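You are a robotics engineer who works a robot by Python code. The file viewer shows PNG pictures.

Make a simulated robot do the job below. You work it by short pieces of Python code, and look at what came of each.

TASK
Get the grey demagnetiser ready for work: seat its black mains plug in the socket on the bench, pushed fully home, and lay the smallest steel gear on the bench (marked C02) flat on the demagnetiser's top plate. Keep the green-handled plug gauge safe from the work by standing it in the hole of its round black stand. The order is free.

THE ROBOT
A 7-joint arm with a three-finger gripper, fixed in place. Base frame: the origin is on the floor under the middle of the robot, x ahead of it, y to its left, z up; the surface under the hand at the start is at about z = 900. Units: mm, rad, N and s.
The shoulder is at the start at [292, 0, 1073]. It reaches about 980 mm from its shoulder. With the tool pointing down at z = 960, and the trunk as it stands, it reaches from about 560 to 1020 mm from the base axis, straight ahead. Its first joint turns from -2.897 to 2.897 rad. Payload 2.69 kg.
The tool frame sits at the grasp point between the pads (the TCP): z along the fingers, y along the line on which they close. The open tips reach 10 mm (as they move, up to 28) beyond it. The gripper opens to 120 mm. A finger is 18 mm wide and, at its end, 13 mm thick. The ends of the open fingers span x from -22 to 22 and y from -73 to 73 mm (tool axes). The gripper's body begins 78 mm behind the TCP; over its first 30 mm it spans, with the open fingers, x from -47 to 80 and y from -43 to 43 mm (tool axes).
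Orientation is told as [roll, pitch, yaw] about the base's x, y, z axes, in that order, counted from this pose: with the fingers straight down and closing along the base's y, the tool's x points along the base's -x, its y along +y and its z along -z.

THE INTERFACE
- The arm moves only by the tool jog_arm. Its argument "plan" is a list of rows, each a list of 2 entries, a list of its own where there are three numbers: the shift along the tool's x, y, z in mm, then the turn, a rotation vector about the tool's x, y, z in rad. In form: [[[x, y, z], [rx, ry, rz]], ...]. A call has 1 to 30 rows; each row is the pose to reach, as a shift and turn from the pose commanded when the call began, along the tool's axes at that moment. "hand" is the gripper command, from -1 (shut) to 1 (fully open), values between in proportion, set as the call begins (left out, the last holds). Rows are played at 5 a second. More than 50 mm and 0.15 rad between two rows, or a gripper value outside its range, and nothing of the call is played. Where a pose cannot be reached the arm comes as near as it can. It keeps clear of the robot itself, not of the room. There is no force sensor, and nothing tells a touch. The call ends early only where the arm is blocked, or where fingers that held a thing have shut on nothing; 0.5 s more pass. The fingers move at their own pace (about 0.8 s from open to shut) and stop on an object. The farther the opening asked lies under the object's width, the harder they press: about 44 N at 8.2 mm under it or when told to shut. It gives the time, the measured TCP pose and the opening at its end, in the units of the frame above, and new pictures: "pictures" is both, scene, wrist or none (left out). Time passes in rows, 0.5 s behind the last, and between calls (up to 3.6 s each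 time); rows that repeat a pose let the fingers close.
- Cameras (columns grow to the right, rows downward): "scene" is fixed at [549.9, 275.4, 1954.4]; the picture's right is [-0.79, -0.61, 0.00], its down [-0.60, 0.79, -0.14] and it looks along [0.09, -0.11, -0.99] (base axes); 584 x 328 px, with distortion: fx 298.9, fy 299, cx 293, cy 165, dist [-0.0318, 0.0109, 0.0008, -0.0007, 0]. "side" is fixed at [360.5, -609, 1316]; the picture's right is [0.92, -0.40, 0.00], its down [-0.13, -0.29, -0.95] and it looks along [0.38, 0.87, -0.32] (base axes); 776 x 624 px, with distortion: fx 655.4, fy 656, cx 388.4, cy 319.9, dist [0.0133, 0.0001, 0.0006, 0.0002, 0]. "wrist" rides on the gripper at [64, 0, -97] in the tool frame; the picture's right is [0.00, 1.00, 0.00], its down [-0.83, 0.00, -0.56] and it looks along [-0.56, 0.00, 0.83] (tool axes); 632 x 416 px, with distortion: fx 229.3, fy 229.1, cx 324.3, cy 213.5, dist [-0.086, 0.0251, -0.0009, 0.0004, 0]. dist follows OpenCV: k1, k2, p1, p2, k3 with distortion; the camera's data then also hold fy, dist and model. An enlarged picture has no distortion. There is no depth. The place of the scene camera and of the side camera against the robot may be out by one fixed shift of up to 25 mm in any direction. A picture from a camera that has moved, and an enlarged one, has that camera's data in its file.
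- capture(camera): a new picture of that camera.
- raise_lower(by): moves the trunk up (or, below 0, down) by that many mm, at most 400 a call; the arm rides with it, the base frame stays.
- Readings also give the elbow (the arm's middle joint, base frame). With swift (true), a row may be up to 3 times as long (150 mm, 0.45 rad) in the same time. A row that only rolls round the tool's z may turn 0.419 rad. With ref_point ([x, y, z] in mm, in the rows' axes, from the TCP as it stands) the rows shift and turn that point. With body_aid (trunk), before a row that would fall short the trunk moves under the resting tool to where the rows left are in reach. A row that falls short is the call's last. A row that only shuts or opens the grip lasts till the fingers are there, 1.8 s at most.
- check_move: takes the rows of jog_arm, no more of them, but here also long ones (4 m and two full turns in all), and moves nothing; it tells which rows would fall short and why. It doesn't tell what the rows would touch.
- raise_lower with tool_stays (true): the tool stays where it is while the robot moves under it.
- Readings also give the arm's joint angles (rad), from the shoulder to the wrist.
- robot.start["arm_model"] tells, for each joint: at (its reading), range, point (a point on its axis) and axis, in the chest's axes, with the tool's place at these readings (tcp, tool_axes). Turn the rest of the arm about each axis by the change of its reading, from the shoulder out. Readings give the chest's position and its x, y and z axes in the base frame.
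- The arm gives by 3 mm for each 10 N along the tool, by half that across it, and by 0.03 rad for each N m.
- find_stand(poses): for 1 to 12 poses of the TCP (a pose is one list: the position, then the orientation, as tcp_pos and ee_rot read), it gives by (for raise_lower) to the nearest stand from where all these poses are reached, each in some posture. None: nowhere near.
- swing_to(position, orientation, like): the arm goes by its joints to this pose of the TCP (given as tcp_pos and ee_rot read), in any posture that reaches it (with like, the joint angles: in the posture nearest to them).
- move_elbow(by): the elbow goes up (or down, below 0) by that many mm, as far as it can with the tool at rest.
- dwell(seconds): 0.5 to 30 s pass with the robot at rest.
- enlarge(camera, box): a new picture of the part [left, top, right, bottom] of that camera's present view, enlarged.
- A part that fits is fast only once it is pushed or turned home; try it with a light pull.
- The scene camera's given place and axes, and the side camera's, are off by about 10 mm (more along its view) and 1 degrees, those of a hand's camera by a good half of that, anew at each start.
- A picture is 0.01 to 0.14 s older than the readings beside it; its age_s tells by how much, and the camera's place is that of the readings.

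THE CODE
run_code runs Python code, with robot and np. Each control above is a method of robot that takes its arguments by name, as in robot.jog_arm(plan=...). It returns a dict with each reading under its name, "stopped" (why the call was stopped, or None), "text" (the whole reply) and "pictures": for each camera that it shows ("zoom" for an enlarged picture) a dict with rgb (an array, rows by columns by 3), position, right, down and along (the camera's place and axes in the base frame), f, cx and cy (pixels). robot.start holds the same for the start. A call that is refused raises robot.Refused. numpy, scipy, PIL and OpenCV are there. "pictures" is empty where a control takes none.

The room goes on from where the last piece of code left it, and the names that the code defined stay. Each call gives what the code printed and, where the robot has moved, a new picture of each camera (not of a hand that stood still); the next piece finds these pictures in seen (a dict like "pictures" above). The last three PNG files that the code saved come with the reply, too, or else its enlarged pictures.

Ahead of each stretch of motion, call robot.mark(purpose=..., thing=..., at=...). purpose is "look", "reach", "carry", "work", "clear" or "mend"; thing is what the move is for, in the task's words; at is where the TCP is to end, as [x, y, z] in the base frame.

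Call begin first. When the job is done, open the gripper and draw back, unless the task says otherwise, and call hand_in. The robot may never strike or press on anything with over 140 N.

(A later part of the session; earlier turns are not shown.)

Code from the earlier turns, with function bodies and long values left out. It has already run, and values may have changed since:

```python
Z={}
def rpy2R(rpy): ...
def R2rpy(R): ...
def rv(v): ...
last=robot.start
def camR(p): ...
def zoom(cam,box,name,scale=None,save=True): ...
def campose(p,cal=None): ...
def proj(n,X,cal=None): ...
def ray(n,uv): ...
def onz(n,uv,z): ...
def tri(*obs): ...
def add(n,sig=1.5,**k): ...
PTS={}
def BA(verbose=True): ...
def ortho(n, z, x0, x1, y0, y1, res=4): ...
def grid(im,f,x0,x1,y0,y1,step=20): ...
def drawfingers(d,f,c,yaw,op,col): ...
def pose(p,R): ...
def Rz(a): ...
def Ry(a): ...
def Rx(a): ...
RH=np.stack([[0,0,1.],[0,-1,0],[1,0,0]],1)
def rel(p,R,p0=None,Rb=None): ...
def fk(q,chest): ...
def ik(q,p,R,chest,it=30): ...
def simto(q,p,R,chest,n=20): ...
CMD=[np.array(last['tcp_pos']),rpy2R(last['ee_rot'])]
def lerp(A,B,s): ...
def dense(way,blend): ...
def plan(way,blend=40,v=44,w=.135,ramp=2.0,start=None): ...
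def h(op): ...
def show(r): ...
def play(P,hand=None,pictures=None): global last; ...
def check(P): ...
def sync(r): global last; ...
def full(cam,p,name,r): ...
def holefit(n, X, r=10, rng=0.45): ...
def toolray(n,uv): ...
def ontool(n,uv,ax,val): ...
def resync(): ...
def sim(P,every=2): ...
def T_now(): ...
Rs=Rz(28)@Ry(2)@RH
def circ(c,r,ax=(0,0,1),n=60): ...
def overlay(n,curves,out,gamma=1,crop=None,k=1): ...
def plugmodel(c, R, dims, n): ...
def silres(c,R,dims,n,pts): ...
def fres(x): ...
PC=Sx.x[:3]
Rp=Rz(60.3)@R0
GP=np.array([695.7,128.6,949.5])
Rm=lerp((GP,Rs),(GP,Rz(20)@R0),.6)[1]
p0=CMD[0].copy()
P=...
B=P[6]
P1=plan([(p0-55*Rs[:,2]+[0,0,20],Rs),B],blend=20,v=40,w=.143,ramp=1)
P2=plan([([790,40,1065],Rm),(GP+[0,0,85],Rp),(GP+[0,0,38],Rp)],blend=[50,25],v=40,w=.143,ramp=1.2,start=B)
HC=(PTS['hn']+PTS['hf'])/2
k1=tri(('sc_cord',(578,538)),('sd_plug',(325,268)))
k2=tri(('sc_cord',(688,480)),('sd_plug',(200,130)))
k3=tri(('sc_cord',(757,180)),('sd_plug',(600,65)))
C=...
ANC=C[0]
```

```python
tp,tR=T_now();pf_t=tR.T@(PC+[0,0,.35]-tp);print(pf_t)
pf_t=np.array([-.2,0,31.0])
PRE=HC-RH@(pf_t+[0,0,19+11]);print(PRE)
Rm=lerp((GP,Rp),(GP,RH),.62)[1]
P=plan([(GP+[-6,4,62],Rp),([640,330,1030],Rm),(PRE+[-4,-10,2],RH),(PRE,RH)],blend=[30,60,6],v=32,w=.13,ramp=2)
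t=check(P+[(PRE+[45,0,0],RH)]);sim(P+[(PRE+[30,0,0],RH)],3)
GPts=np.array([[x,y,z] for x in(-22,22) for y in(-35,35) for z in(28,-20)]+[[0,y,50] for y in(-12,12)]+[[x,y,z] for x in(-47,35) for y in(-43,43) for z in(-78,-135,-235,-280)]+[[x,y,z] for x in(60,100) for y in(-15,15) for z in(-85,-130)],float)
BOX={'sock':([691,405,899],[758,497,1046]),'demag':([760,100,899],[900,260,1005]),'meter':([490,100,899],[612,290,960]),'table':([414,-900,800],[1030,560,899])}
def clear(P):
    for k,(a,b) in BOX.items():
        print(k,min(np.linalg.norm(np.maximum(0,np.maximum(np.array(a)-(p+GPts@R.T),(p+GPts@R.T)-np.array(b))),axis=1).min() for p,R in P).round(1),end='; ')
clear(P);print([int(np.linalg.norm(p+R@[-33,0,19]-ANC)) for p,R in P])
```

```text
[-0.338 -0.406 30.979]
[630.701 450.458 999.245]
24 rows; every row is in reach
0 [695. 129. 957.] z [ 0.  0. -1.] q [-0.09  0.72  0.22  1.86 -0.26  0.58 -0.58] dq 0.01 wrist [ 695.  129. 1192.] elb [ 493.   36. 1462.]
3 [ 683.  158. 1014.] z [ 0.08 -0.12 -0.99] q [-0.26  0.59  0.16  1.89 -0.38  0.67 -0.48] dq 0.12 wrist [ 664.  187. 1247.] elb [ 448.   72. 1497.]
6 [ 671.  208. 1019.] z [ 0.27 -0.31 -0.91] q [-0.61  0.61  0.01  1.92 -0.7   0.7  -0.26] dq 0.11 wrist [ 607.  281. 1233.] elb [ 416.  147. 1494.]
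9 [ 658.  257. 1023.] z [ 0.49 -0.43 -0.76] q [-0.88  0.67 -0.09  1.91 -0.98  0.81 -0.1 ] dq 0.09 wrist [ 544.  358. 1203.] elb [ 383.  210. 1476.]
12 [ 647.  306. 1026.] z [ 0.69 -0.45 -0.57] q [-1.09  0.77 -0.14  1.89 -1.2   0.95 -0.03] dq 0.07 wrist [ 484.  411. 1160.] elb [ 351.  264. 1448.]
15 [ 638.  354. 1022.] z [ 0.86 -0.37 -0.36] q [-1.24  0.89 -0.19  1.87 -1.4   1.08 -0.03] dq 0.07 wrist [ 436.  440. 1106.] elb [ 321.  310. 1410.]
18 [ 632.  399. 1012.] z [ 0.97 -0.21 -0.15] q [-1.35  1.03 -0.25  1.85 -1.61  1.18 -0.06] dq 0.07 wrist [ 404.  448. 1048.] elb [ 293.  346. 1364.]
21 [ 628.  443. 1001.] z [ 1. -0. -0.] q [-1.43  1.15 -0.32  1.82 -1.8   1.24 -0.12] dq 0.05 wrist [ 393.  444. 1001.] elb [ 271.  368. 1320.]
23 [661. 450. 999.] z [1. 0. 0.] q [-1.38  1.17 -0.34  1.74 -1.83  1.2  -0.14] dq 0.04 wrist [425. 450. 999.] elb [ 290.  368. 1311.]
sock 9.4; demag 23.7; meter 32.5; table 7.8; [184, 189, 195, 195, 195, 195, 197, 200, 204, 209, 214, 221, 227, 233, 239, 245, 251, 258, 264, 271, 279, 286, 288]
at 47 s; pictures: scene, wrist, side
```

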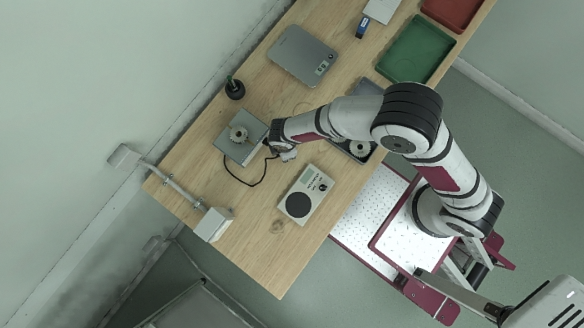

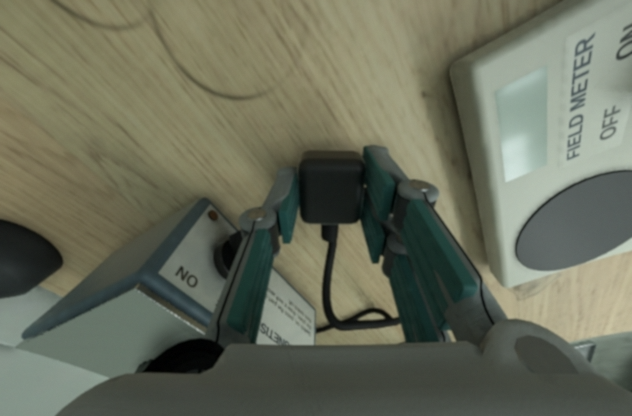

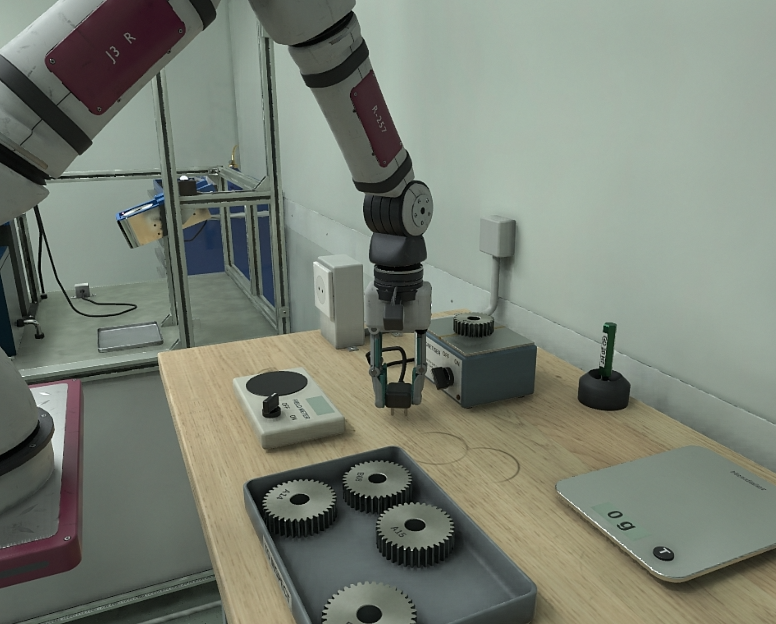

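```python
robot.mark(purpose='carry',thing='black mains plug',at=[float(v) for v in PRE])
B=P[15]
P1=plan([(GP+[-6,4,62],Rp),B],blend=[30],v=30,w=.13,ramp=1.5);clear(P1)
if check(P1).startswith('every'): play(P1)
zoom('side',[240,230,500,430],'sd_c1')
zoom('scene',[190,120,320,250],'sc_c1')
```

```text
sock 27.8; demag 23.9; meter 32.0; table 9.5; 17 rows; every row is in reach
t 51.7 tcp [635.7, 352.6, 1023.1] rot [-0.799, 1.034, 1.856] open 36.3 stop None
  err [-2.1 -1.   0.9] [-0.002  0.002 -0.004] q [-1.241, 0.88, -0.192, 1.88, -1.405, 1.082, -0.031] elbow [320.7, 304.9, 1414.9] chest [207.1, 2.4, 1191.5]
at 52 s; pictures: scene, wrist, side, sd_c1.png, sc_c1.png
```

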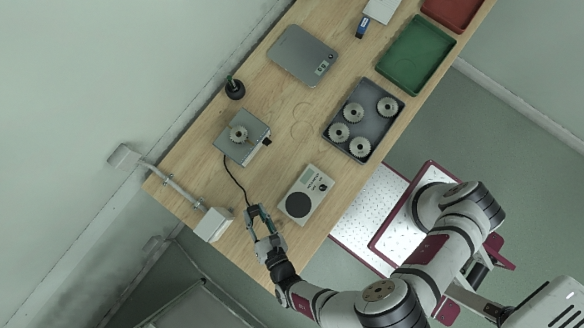

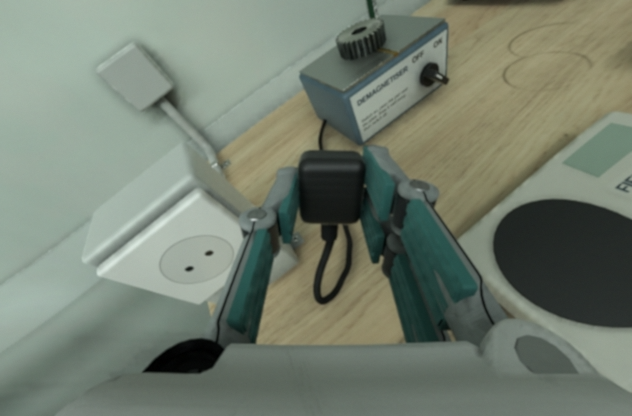

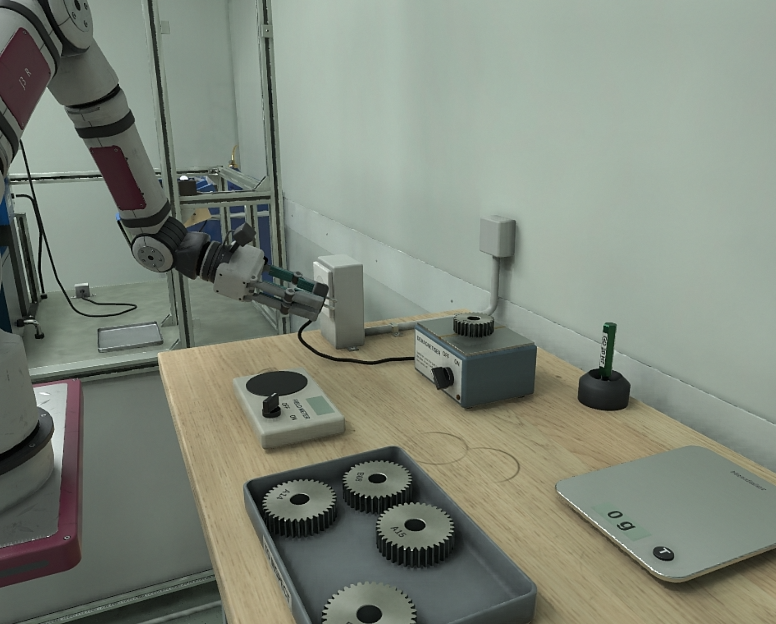

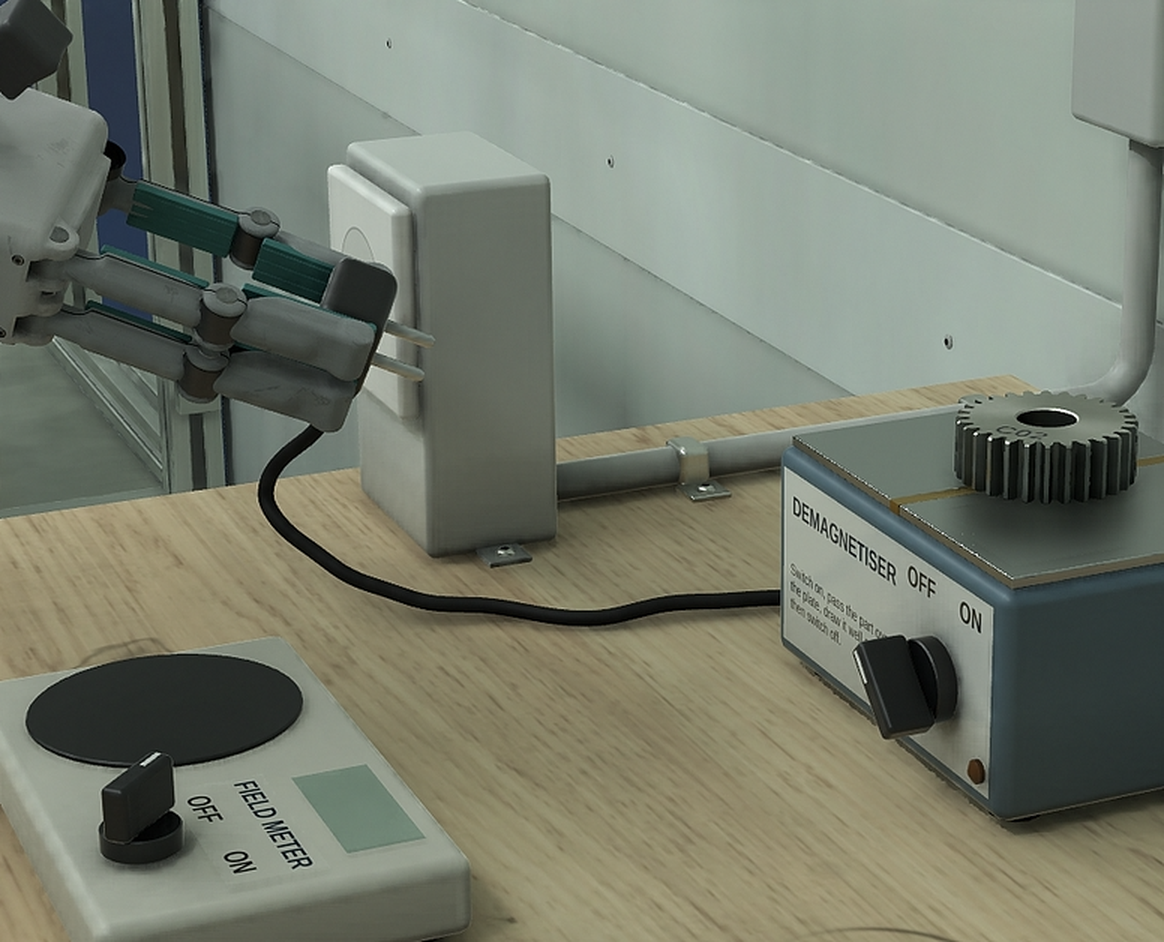

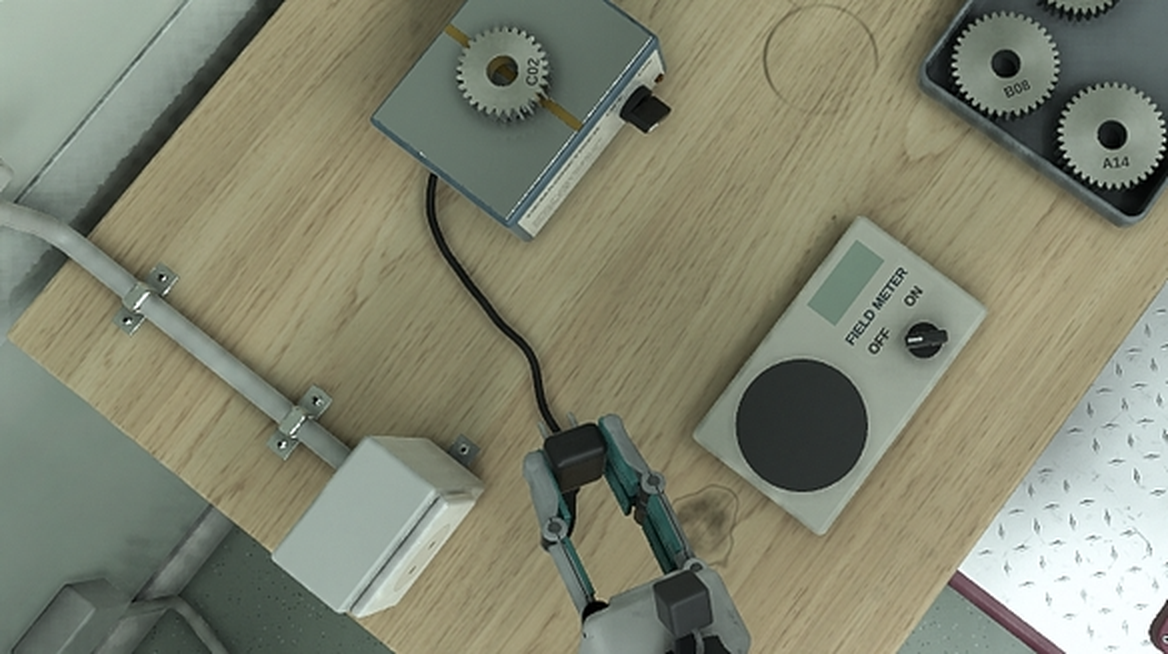

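```python
zoom('wrist',[150,222,245,298],'wr_c2')
zoom('side',[295,275,355,325],'sd_c2')
zoom('scene',[235,192,277,224],'sc_c2')
P2=plan([(PRE+[-3,-10,2],RH),(PRE+[1,0,0],RH)],blend=[6],v=24,w=.12,ramp=1.8);clear(P2)
if check(P2).startswith('every'): play(P2)
```

```text
sock 8.1; demag 109.7; meter 53.4; table 53.2; 9 rows; every row is in reach
t 54.0 tcp [631.1, 450.0, 1000.3] rot [2.381, 1.569, -0.759] open 36.3 stop None
  err [-0.6 -0.5  1.1] [-0.001 -0.001  0.002] q [-1.422, 1.15, -0.316, 1.796, -1.799, 1.241, -0.136] elbow [275.9, 369.3, 1320.9] chest [207.1, 2.5, 1191.6]
at 54 s; pictures: scene, wrist, side, wr_c2.png, sd_c2.png, sc_c2.png
```

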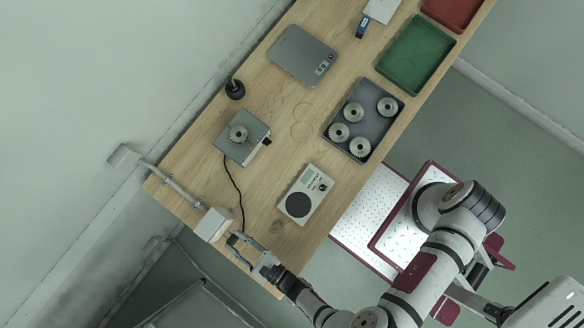

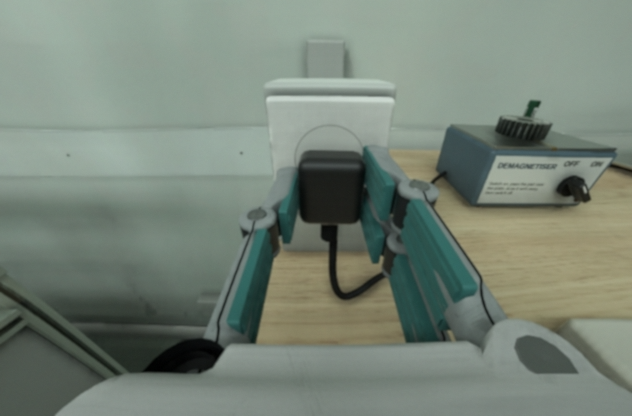

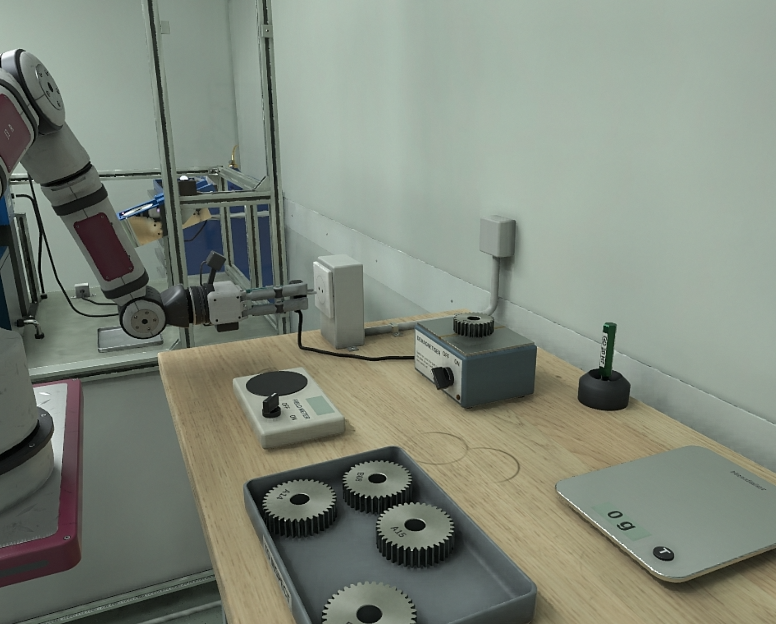

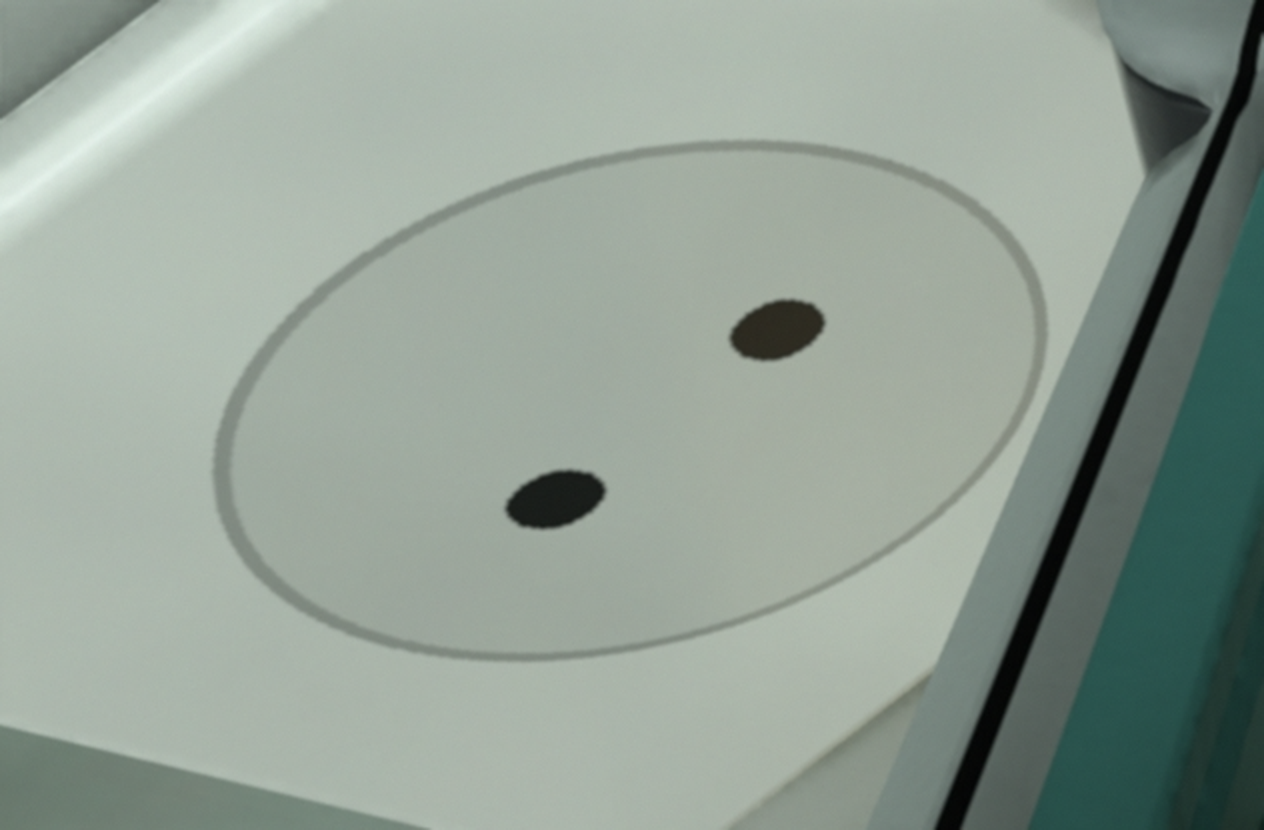

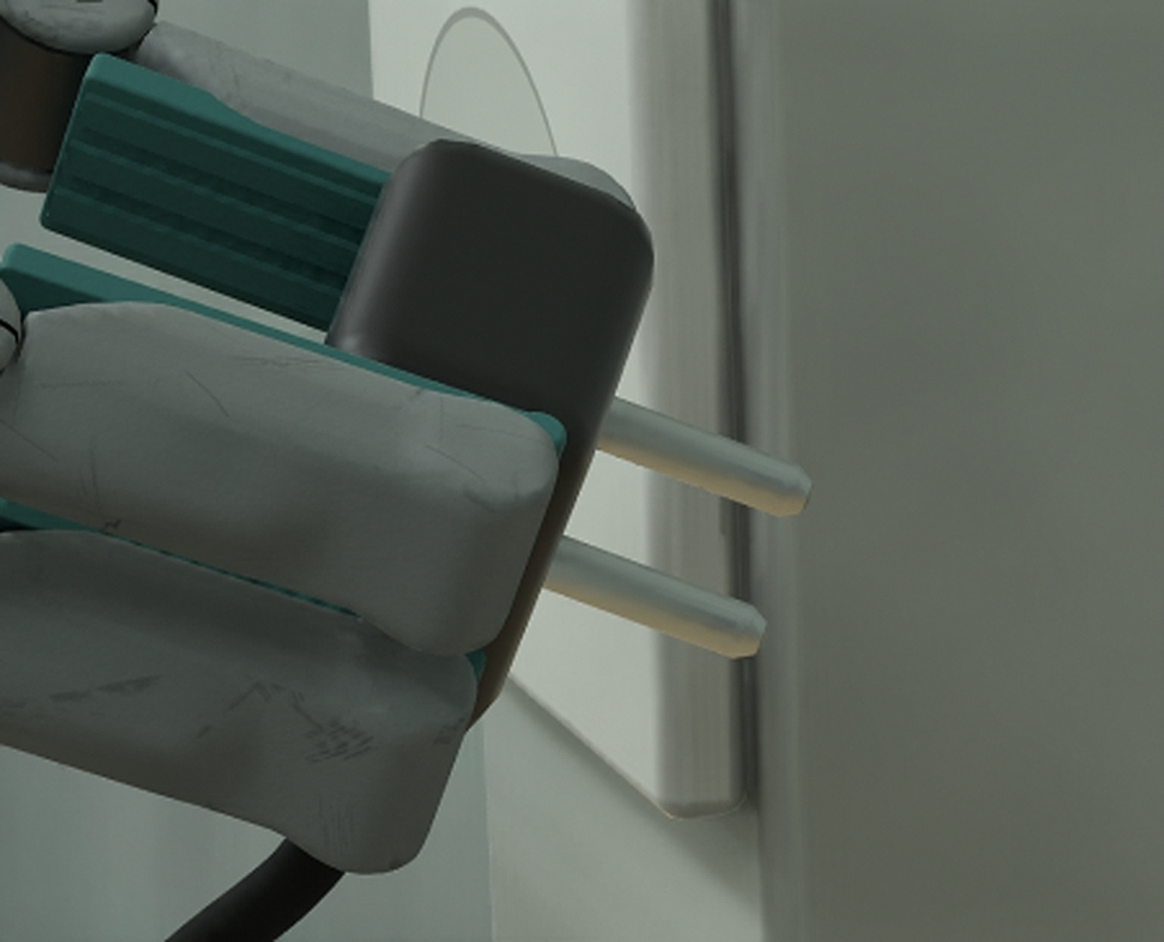

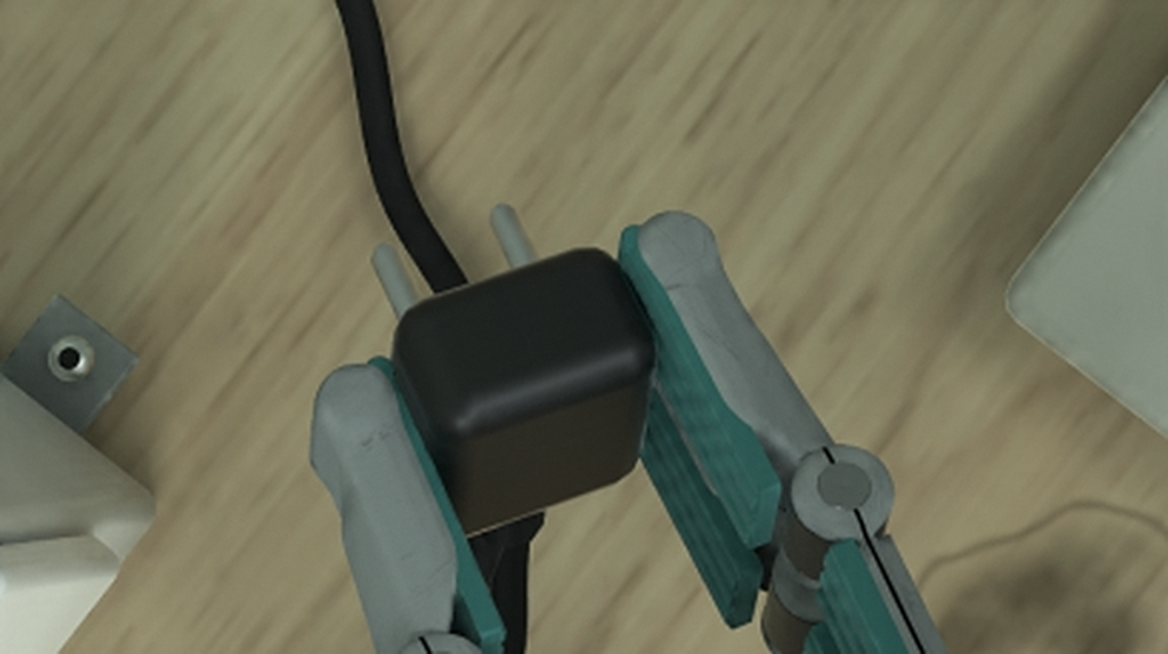

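```python
zoom('side',[285,268,345,322],'sd_c3')
zoom('scene',[205,213,247,247],'sc_c3')
zoom('wrist',[250,80,410,240],'wr_c3')
```

```text
at 54 s; pictures: sd_c3.png, sc_c3.png, wr_c3.png
```

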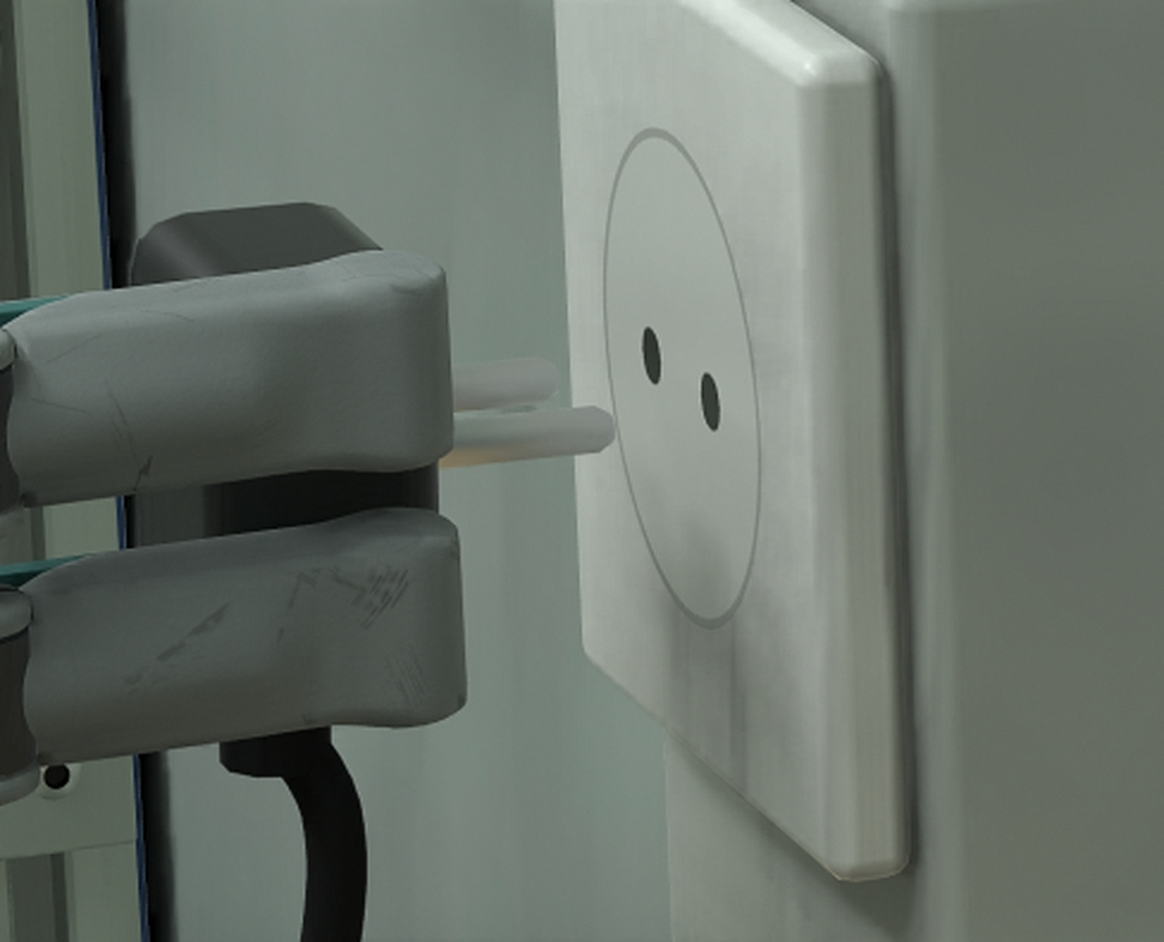

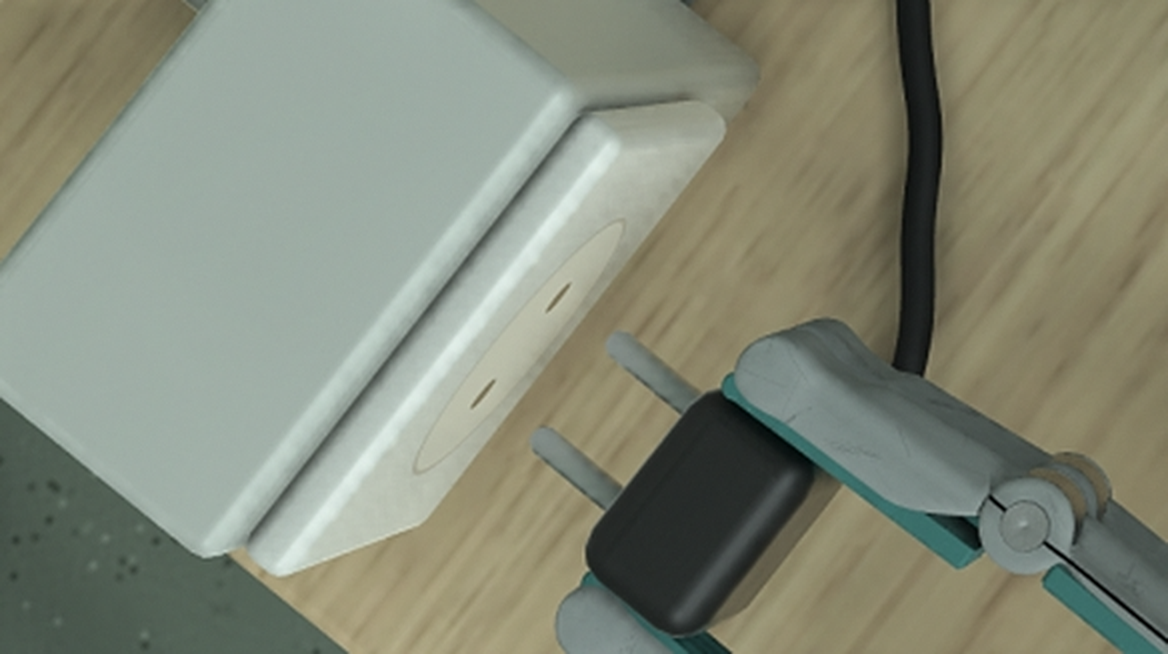

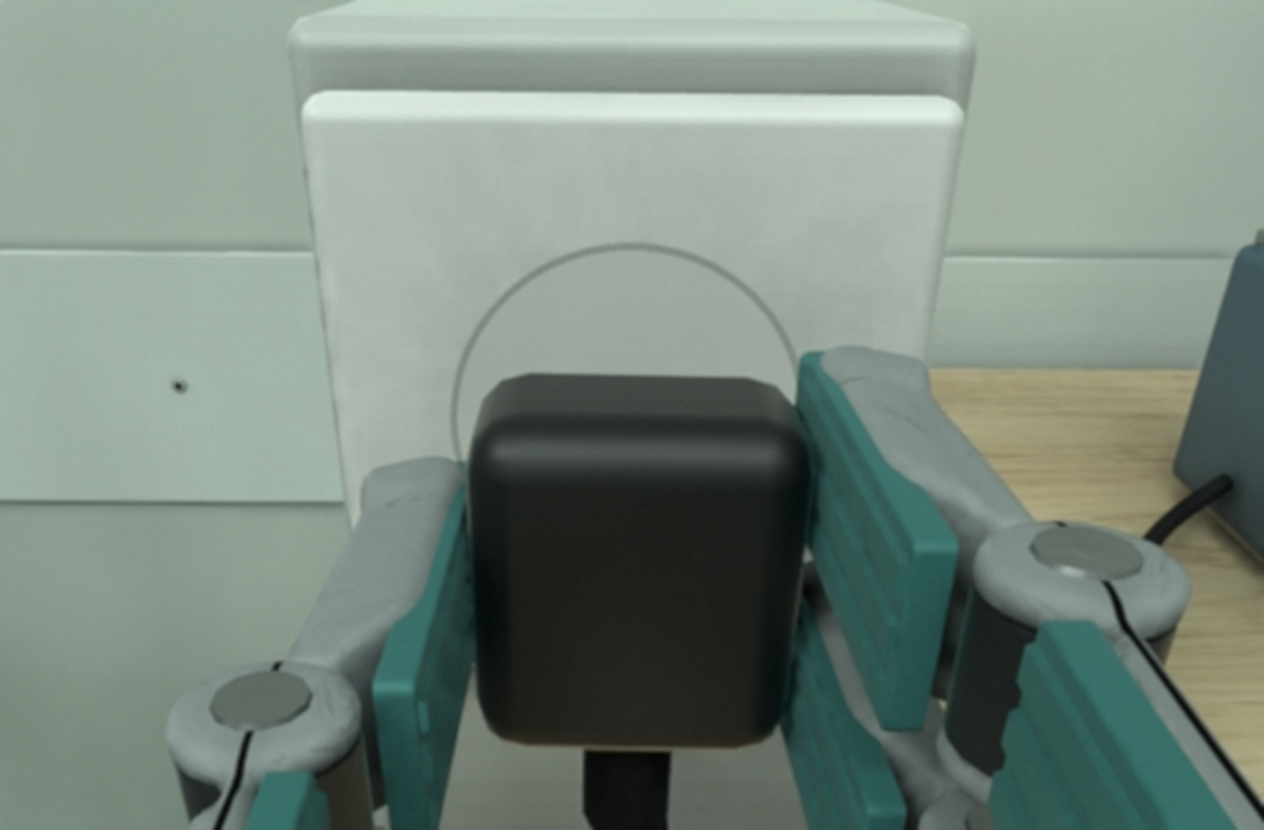

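```python
hn=tri(('sd_c3',(710.5,401.5)),('sc_c3',(558.5,297.5)));hf=tri(('sd_c3',(652,355.5)),('sc_c3',(483.5,394)))
pn=tri(('sd_c3',(611,428.5)),('sc_c3',(612,338)));pf=tri(('sd_c3',(554,379)),('sc_c3',(535,434)))
print(hn,hf);print(pn,pf);print('hole-pin',hn[0]-pn[0],hf[0]-pf[0])
tp,tR=T_now();print(tR.T@(pn[0]-tp),tR.T@(pf[0]-tp))
a=tri(('sd_c2',(762,637)),('sc_c2',(500,207)));b=tri(('sd_c2',(807,497)),('sc_c2',(380,247)));q=Z['sd_c2'];print(q['tR'].T@(a[0]-q['tp']),q['tR'].T@(b[0]-q['tp']))
print('pin dir', onz('sc_c3',(690,403),pn[0][2])-pn[0],onz('sc_c3',(615,499),pf[0][2])-pf[0])
c=(pn[0]+pf[0])/2-19*tR[:,2]
Hc=(hn[0]+hf[0])/2
C=plugmodel(c,tR,[38,36,24,5],'sd_c3')
overlay('sd_c3',C,'o1.png',.8,(100,150,800,560),2)
overlay('sc_c3',plugmodel(c,tR,[38,36,24,5],'sc_c3'),'o2.png',.7,(400,220,900,654),2)
overlay('wr_c3',plugmodel(c,tR,[38,36,24,5],'wr_c3')+[(circ(Hc,22.8,(1,0,0)),'blue'),(circ(hn[0],2.6,(1,0,0)),'cyan'),(circ(hf[0],2.6,(1,0,0)),'cyan')],'o3.png',.7,(380,200,900,800),1.6)
```

```text
(array([691.703, 440.972, 998.956]), [0.03, 0.03]) (array([691.717, 460.019, 998.948]), [0.04, 0.04])
(array([681.134, 440.961, 997.429]), [0.13, 0.13]) (array([681.336, 460.123, 997.695]), [0.04, 0.04])
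hole-pin [10.569  0.011  1.527] [10.38  -0.104  1.253]
[-2.947  9.115 50.016] [ -2.658 -10.047  50.249]
[-0.823  9.135 50.812] [ -0.934 -10.172  50.953]
pin dir [-16.562   0.368   0.   ] [-16.687   0.116   0.   ]
at 54 s; pictures: o1.png, o2.png, o3.png
```

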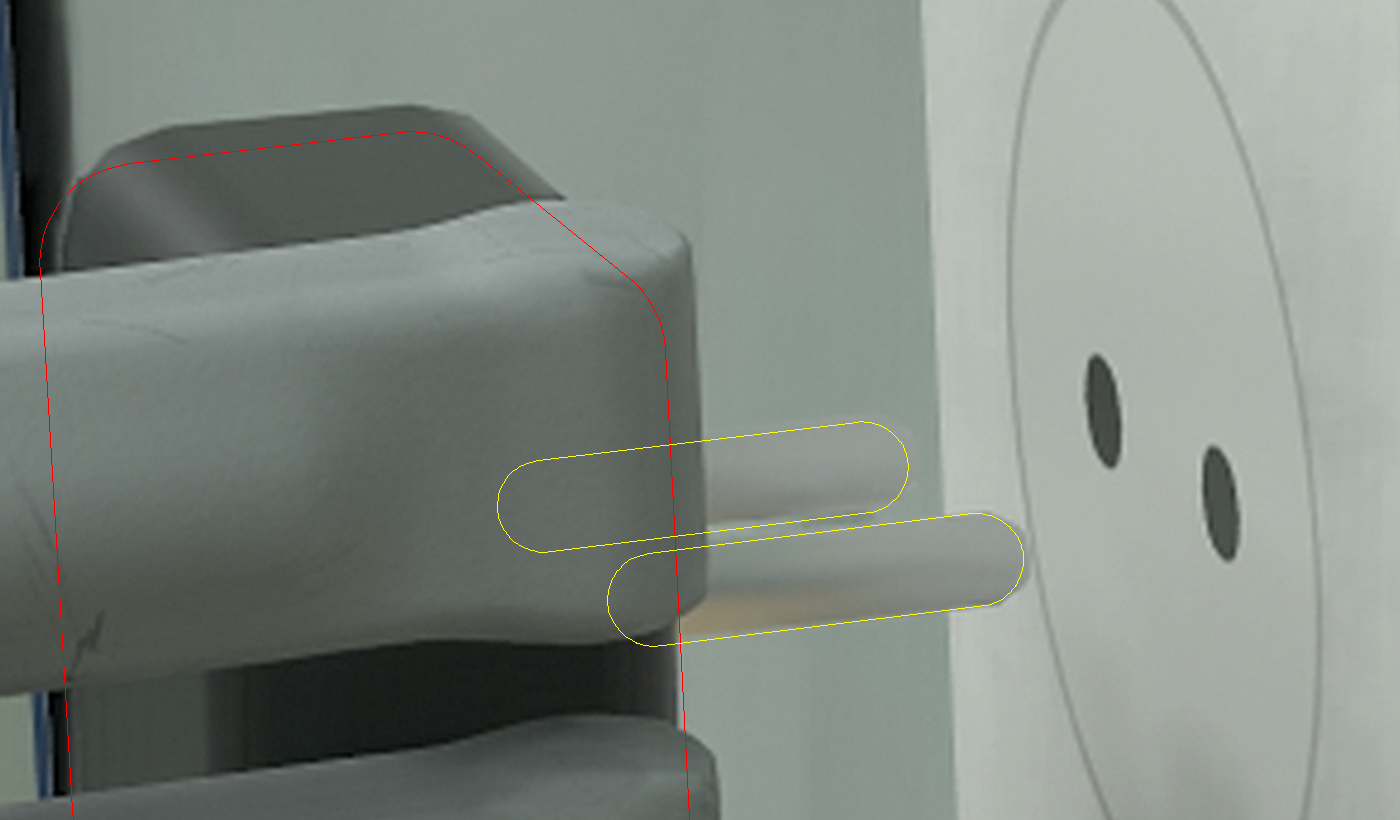

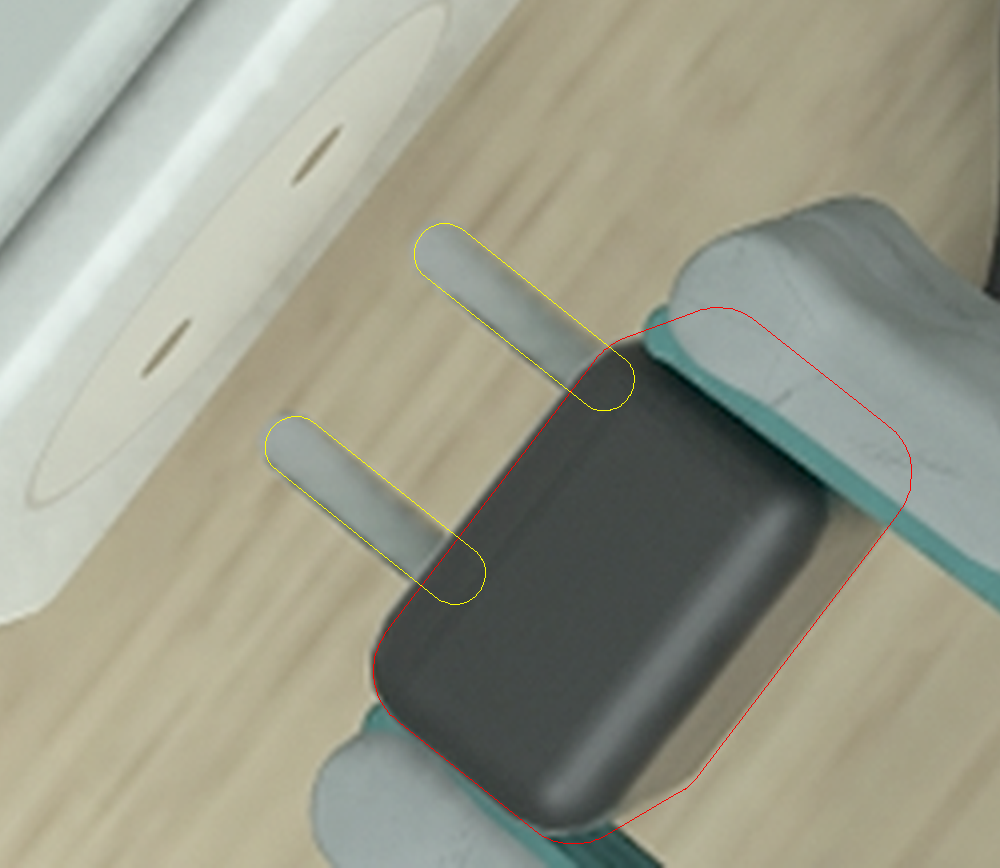

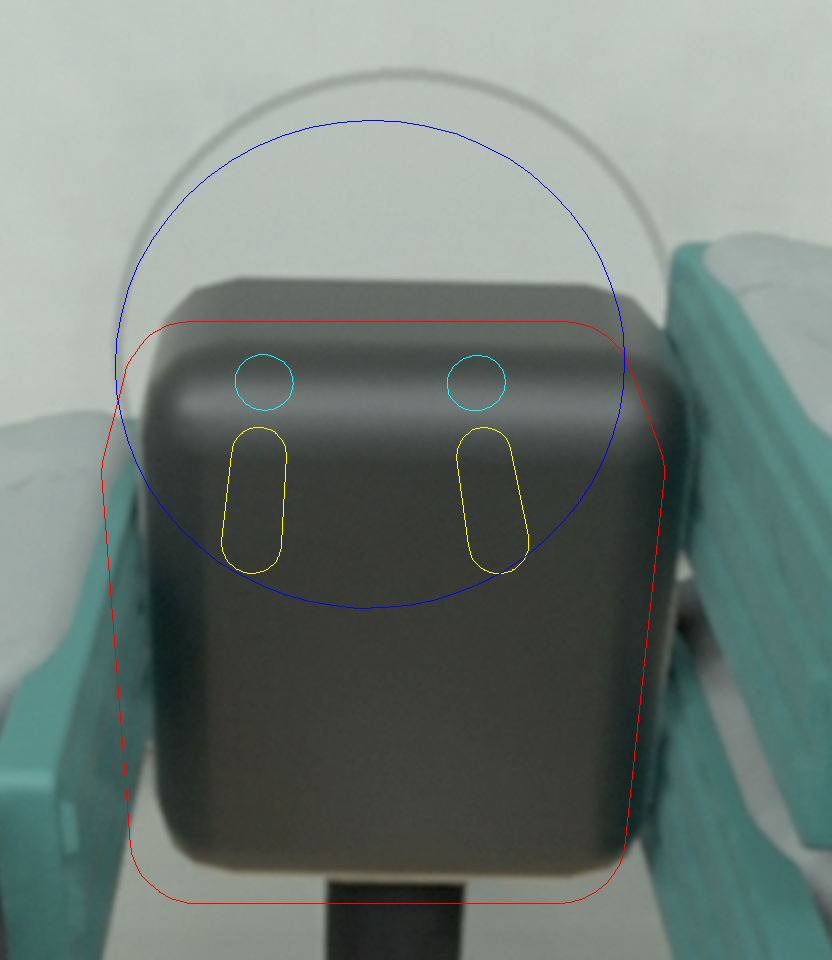

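```python
def about(dR,piv,shift):
    return (piv+dR@(CMD[0]-piv)+np.array(shift,float),dR@CMD[1])
robot.mark(purpose='work',thing='black mains plug',at=[661,450,1000])
tipw=CMD[0]+CMD[1]@[-2,0,50]
B=about(Rx(-.5)@Ry(-1.2),tipw,[8.3,0,1.4])
play(plan([B],v=5,ramp=1))
zoom('side',[285,268,345,322],'sd_c4')
zoom('scene',[205,213,247,247],'sc_c4')
def crop(n,box,k,out,gamma=1): overlay(n,[],out,gamma,box,k)
crop('sd_c4',(480,280,780,500),3,'o1.png');crop('sc_c4',(430,240,700,500),3,'o2.png')
```

```text
t 54.9 tcp [638.5, 449.0, 999.6] rot [2.523, 1.547, -0.619] open 36.3 stop None
  err [-1.5 -1.5  0. ] [-0.005  0.002 -0.001] q [-1.415, 1.166, -0.328, 1.778, -1.806, 1.246, -0.145] elbow [279.1, 370.2, 1311.8] chest [207.1, 2.6, 1191.5]
at 55 s; pictures: scene, wrist, side, sc_c4.png, o1.png, o2.png
```

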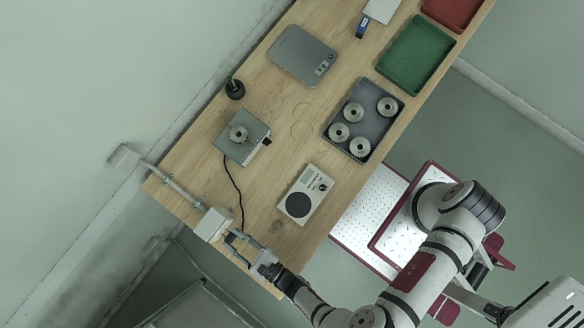

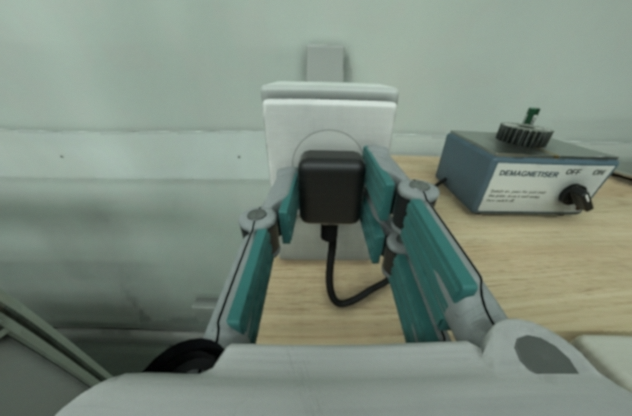

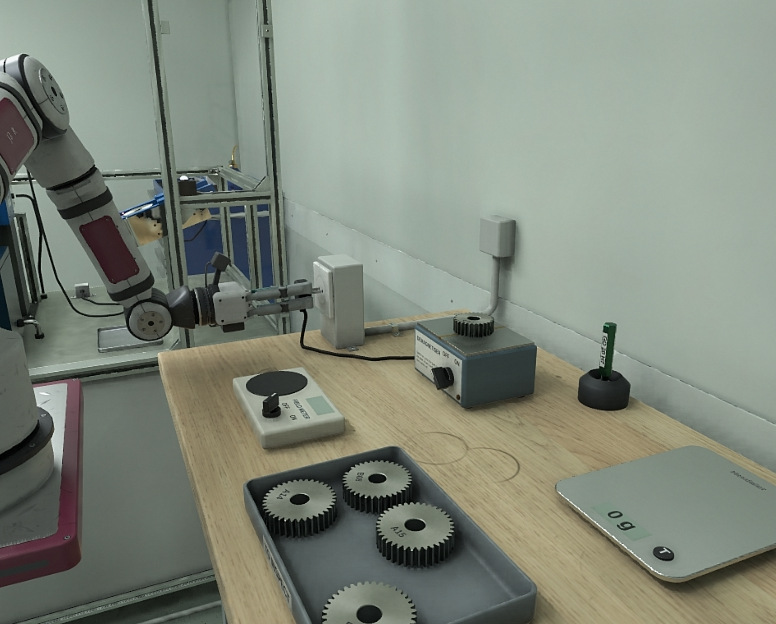

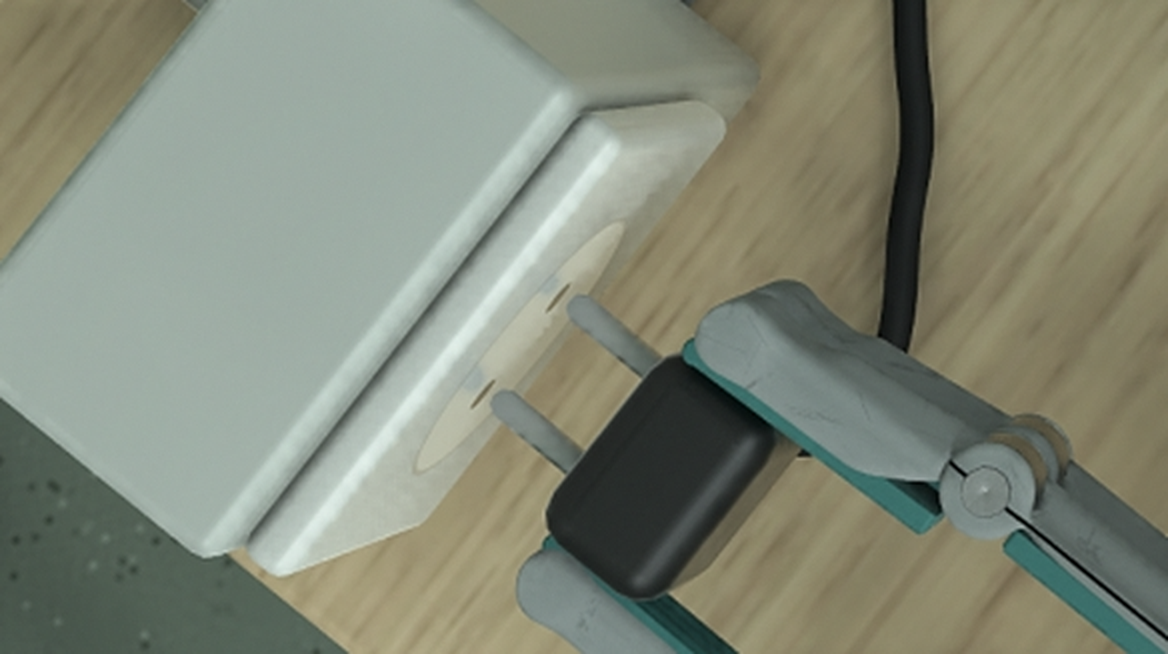

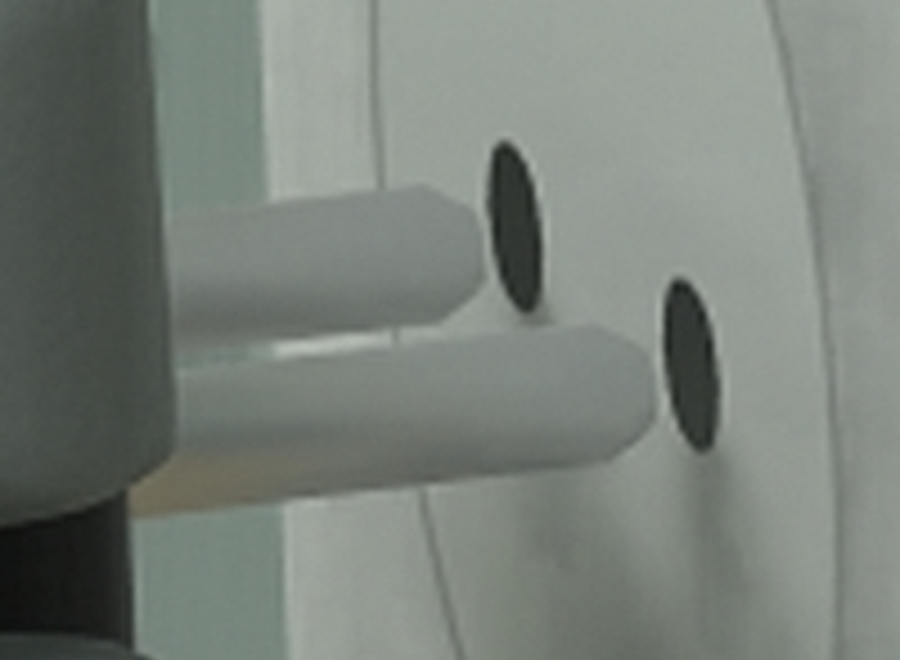

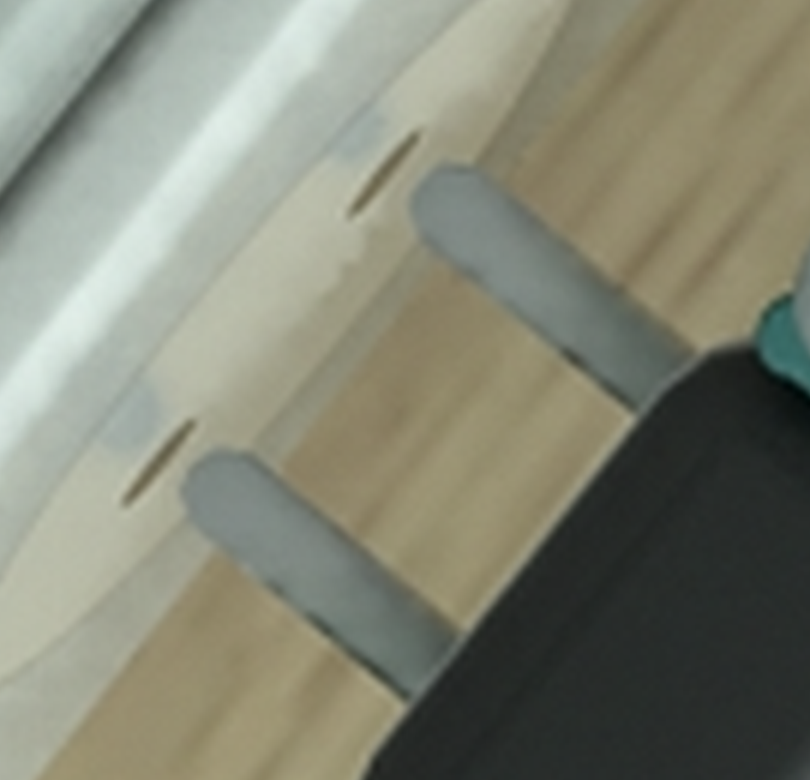

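```python
pn=tri(('sd_c4',(696,409.3)),('sc_c4',(572,300.7)));pf=tri(('sd_c4',(638.7,363)),('sc_c4',(495.3,396)))
d=((hn[0]-pn[0])+(hf[0]-pf[0]))/2;print(hn[0]-pn[0],hf[0]-pf[0])
xhome=CMD[0][0]+d[0]+19;print(xhome)
p0=CMD[0].copy();Ri=CMD[1].copy();lat=np.array([0,d[1],d[2]])
play([(p0+lat+[dx,0,0],Ri) for dx in(.6,2,4,6.5,9,11)])
zoom('side',[285,268,345,322],'sd_c5')
zoom('scene',[205,213,247,247],'sc_c5')
zoom('wrist',[250,80,410,240],'wr_c5')
```

```text
[1.911 0.88  0.365] [1.67  0.822 0.38 ]
660.7611850983893
t 56.6 tcp [647.1, 450.6, 1000.4] rot [2.513, 1.551, -0.627] open 36.3 stop None
  err [-3.9 -0.7  0.4] [-0.003  0.005  0.001] q [-1.401, 1.166, -0.333, 1.768, -1.82, 1.232, -0.147] elbow [283.1, 366.6, 1312.5] chest [206.8, 2.5, 1191.6]
at 57 s; pictures: scene, wrist, side, sd_c5.png, sc_c5.png, wr_c5.png
```

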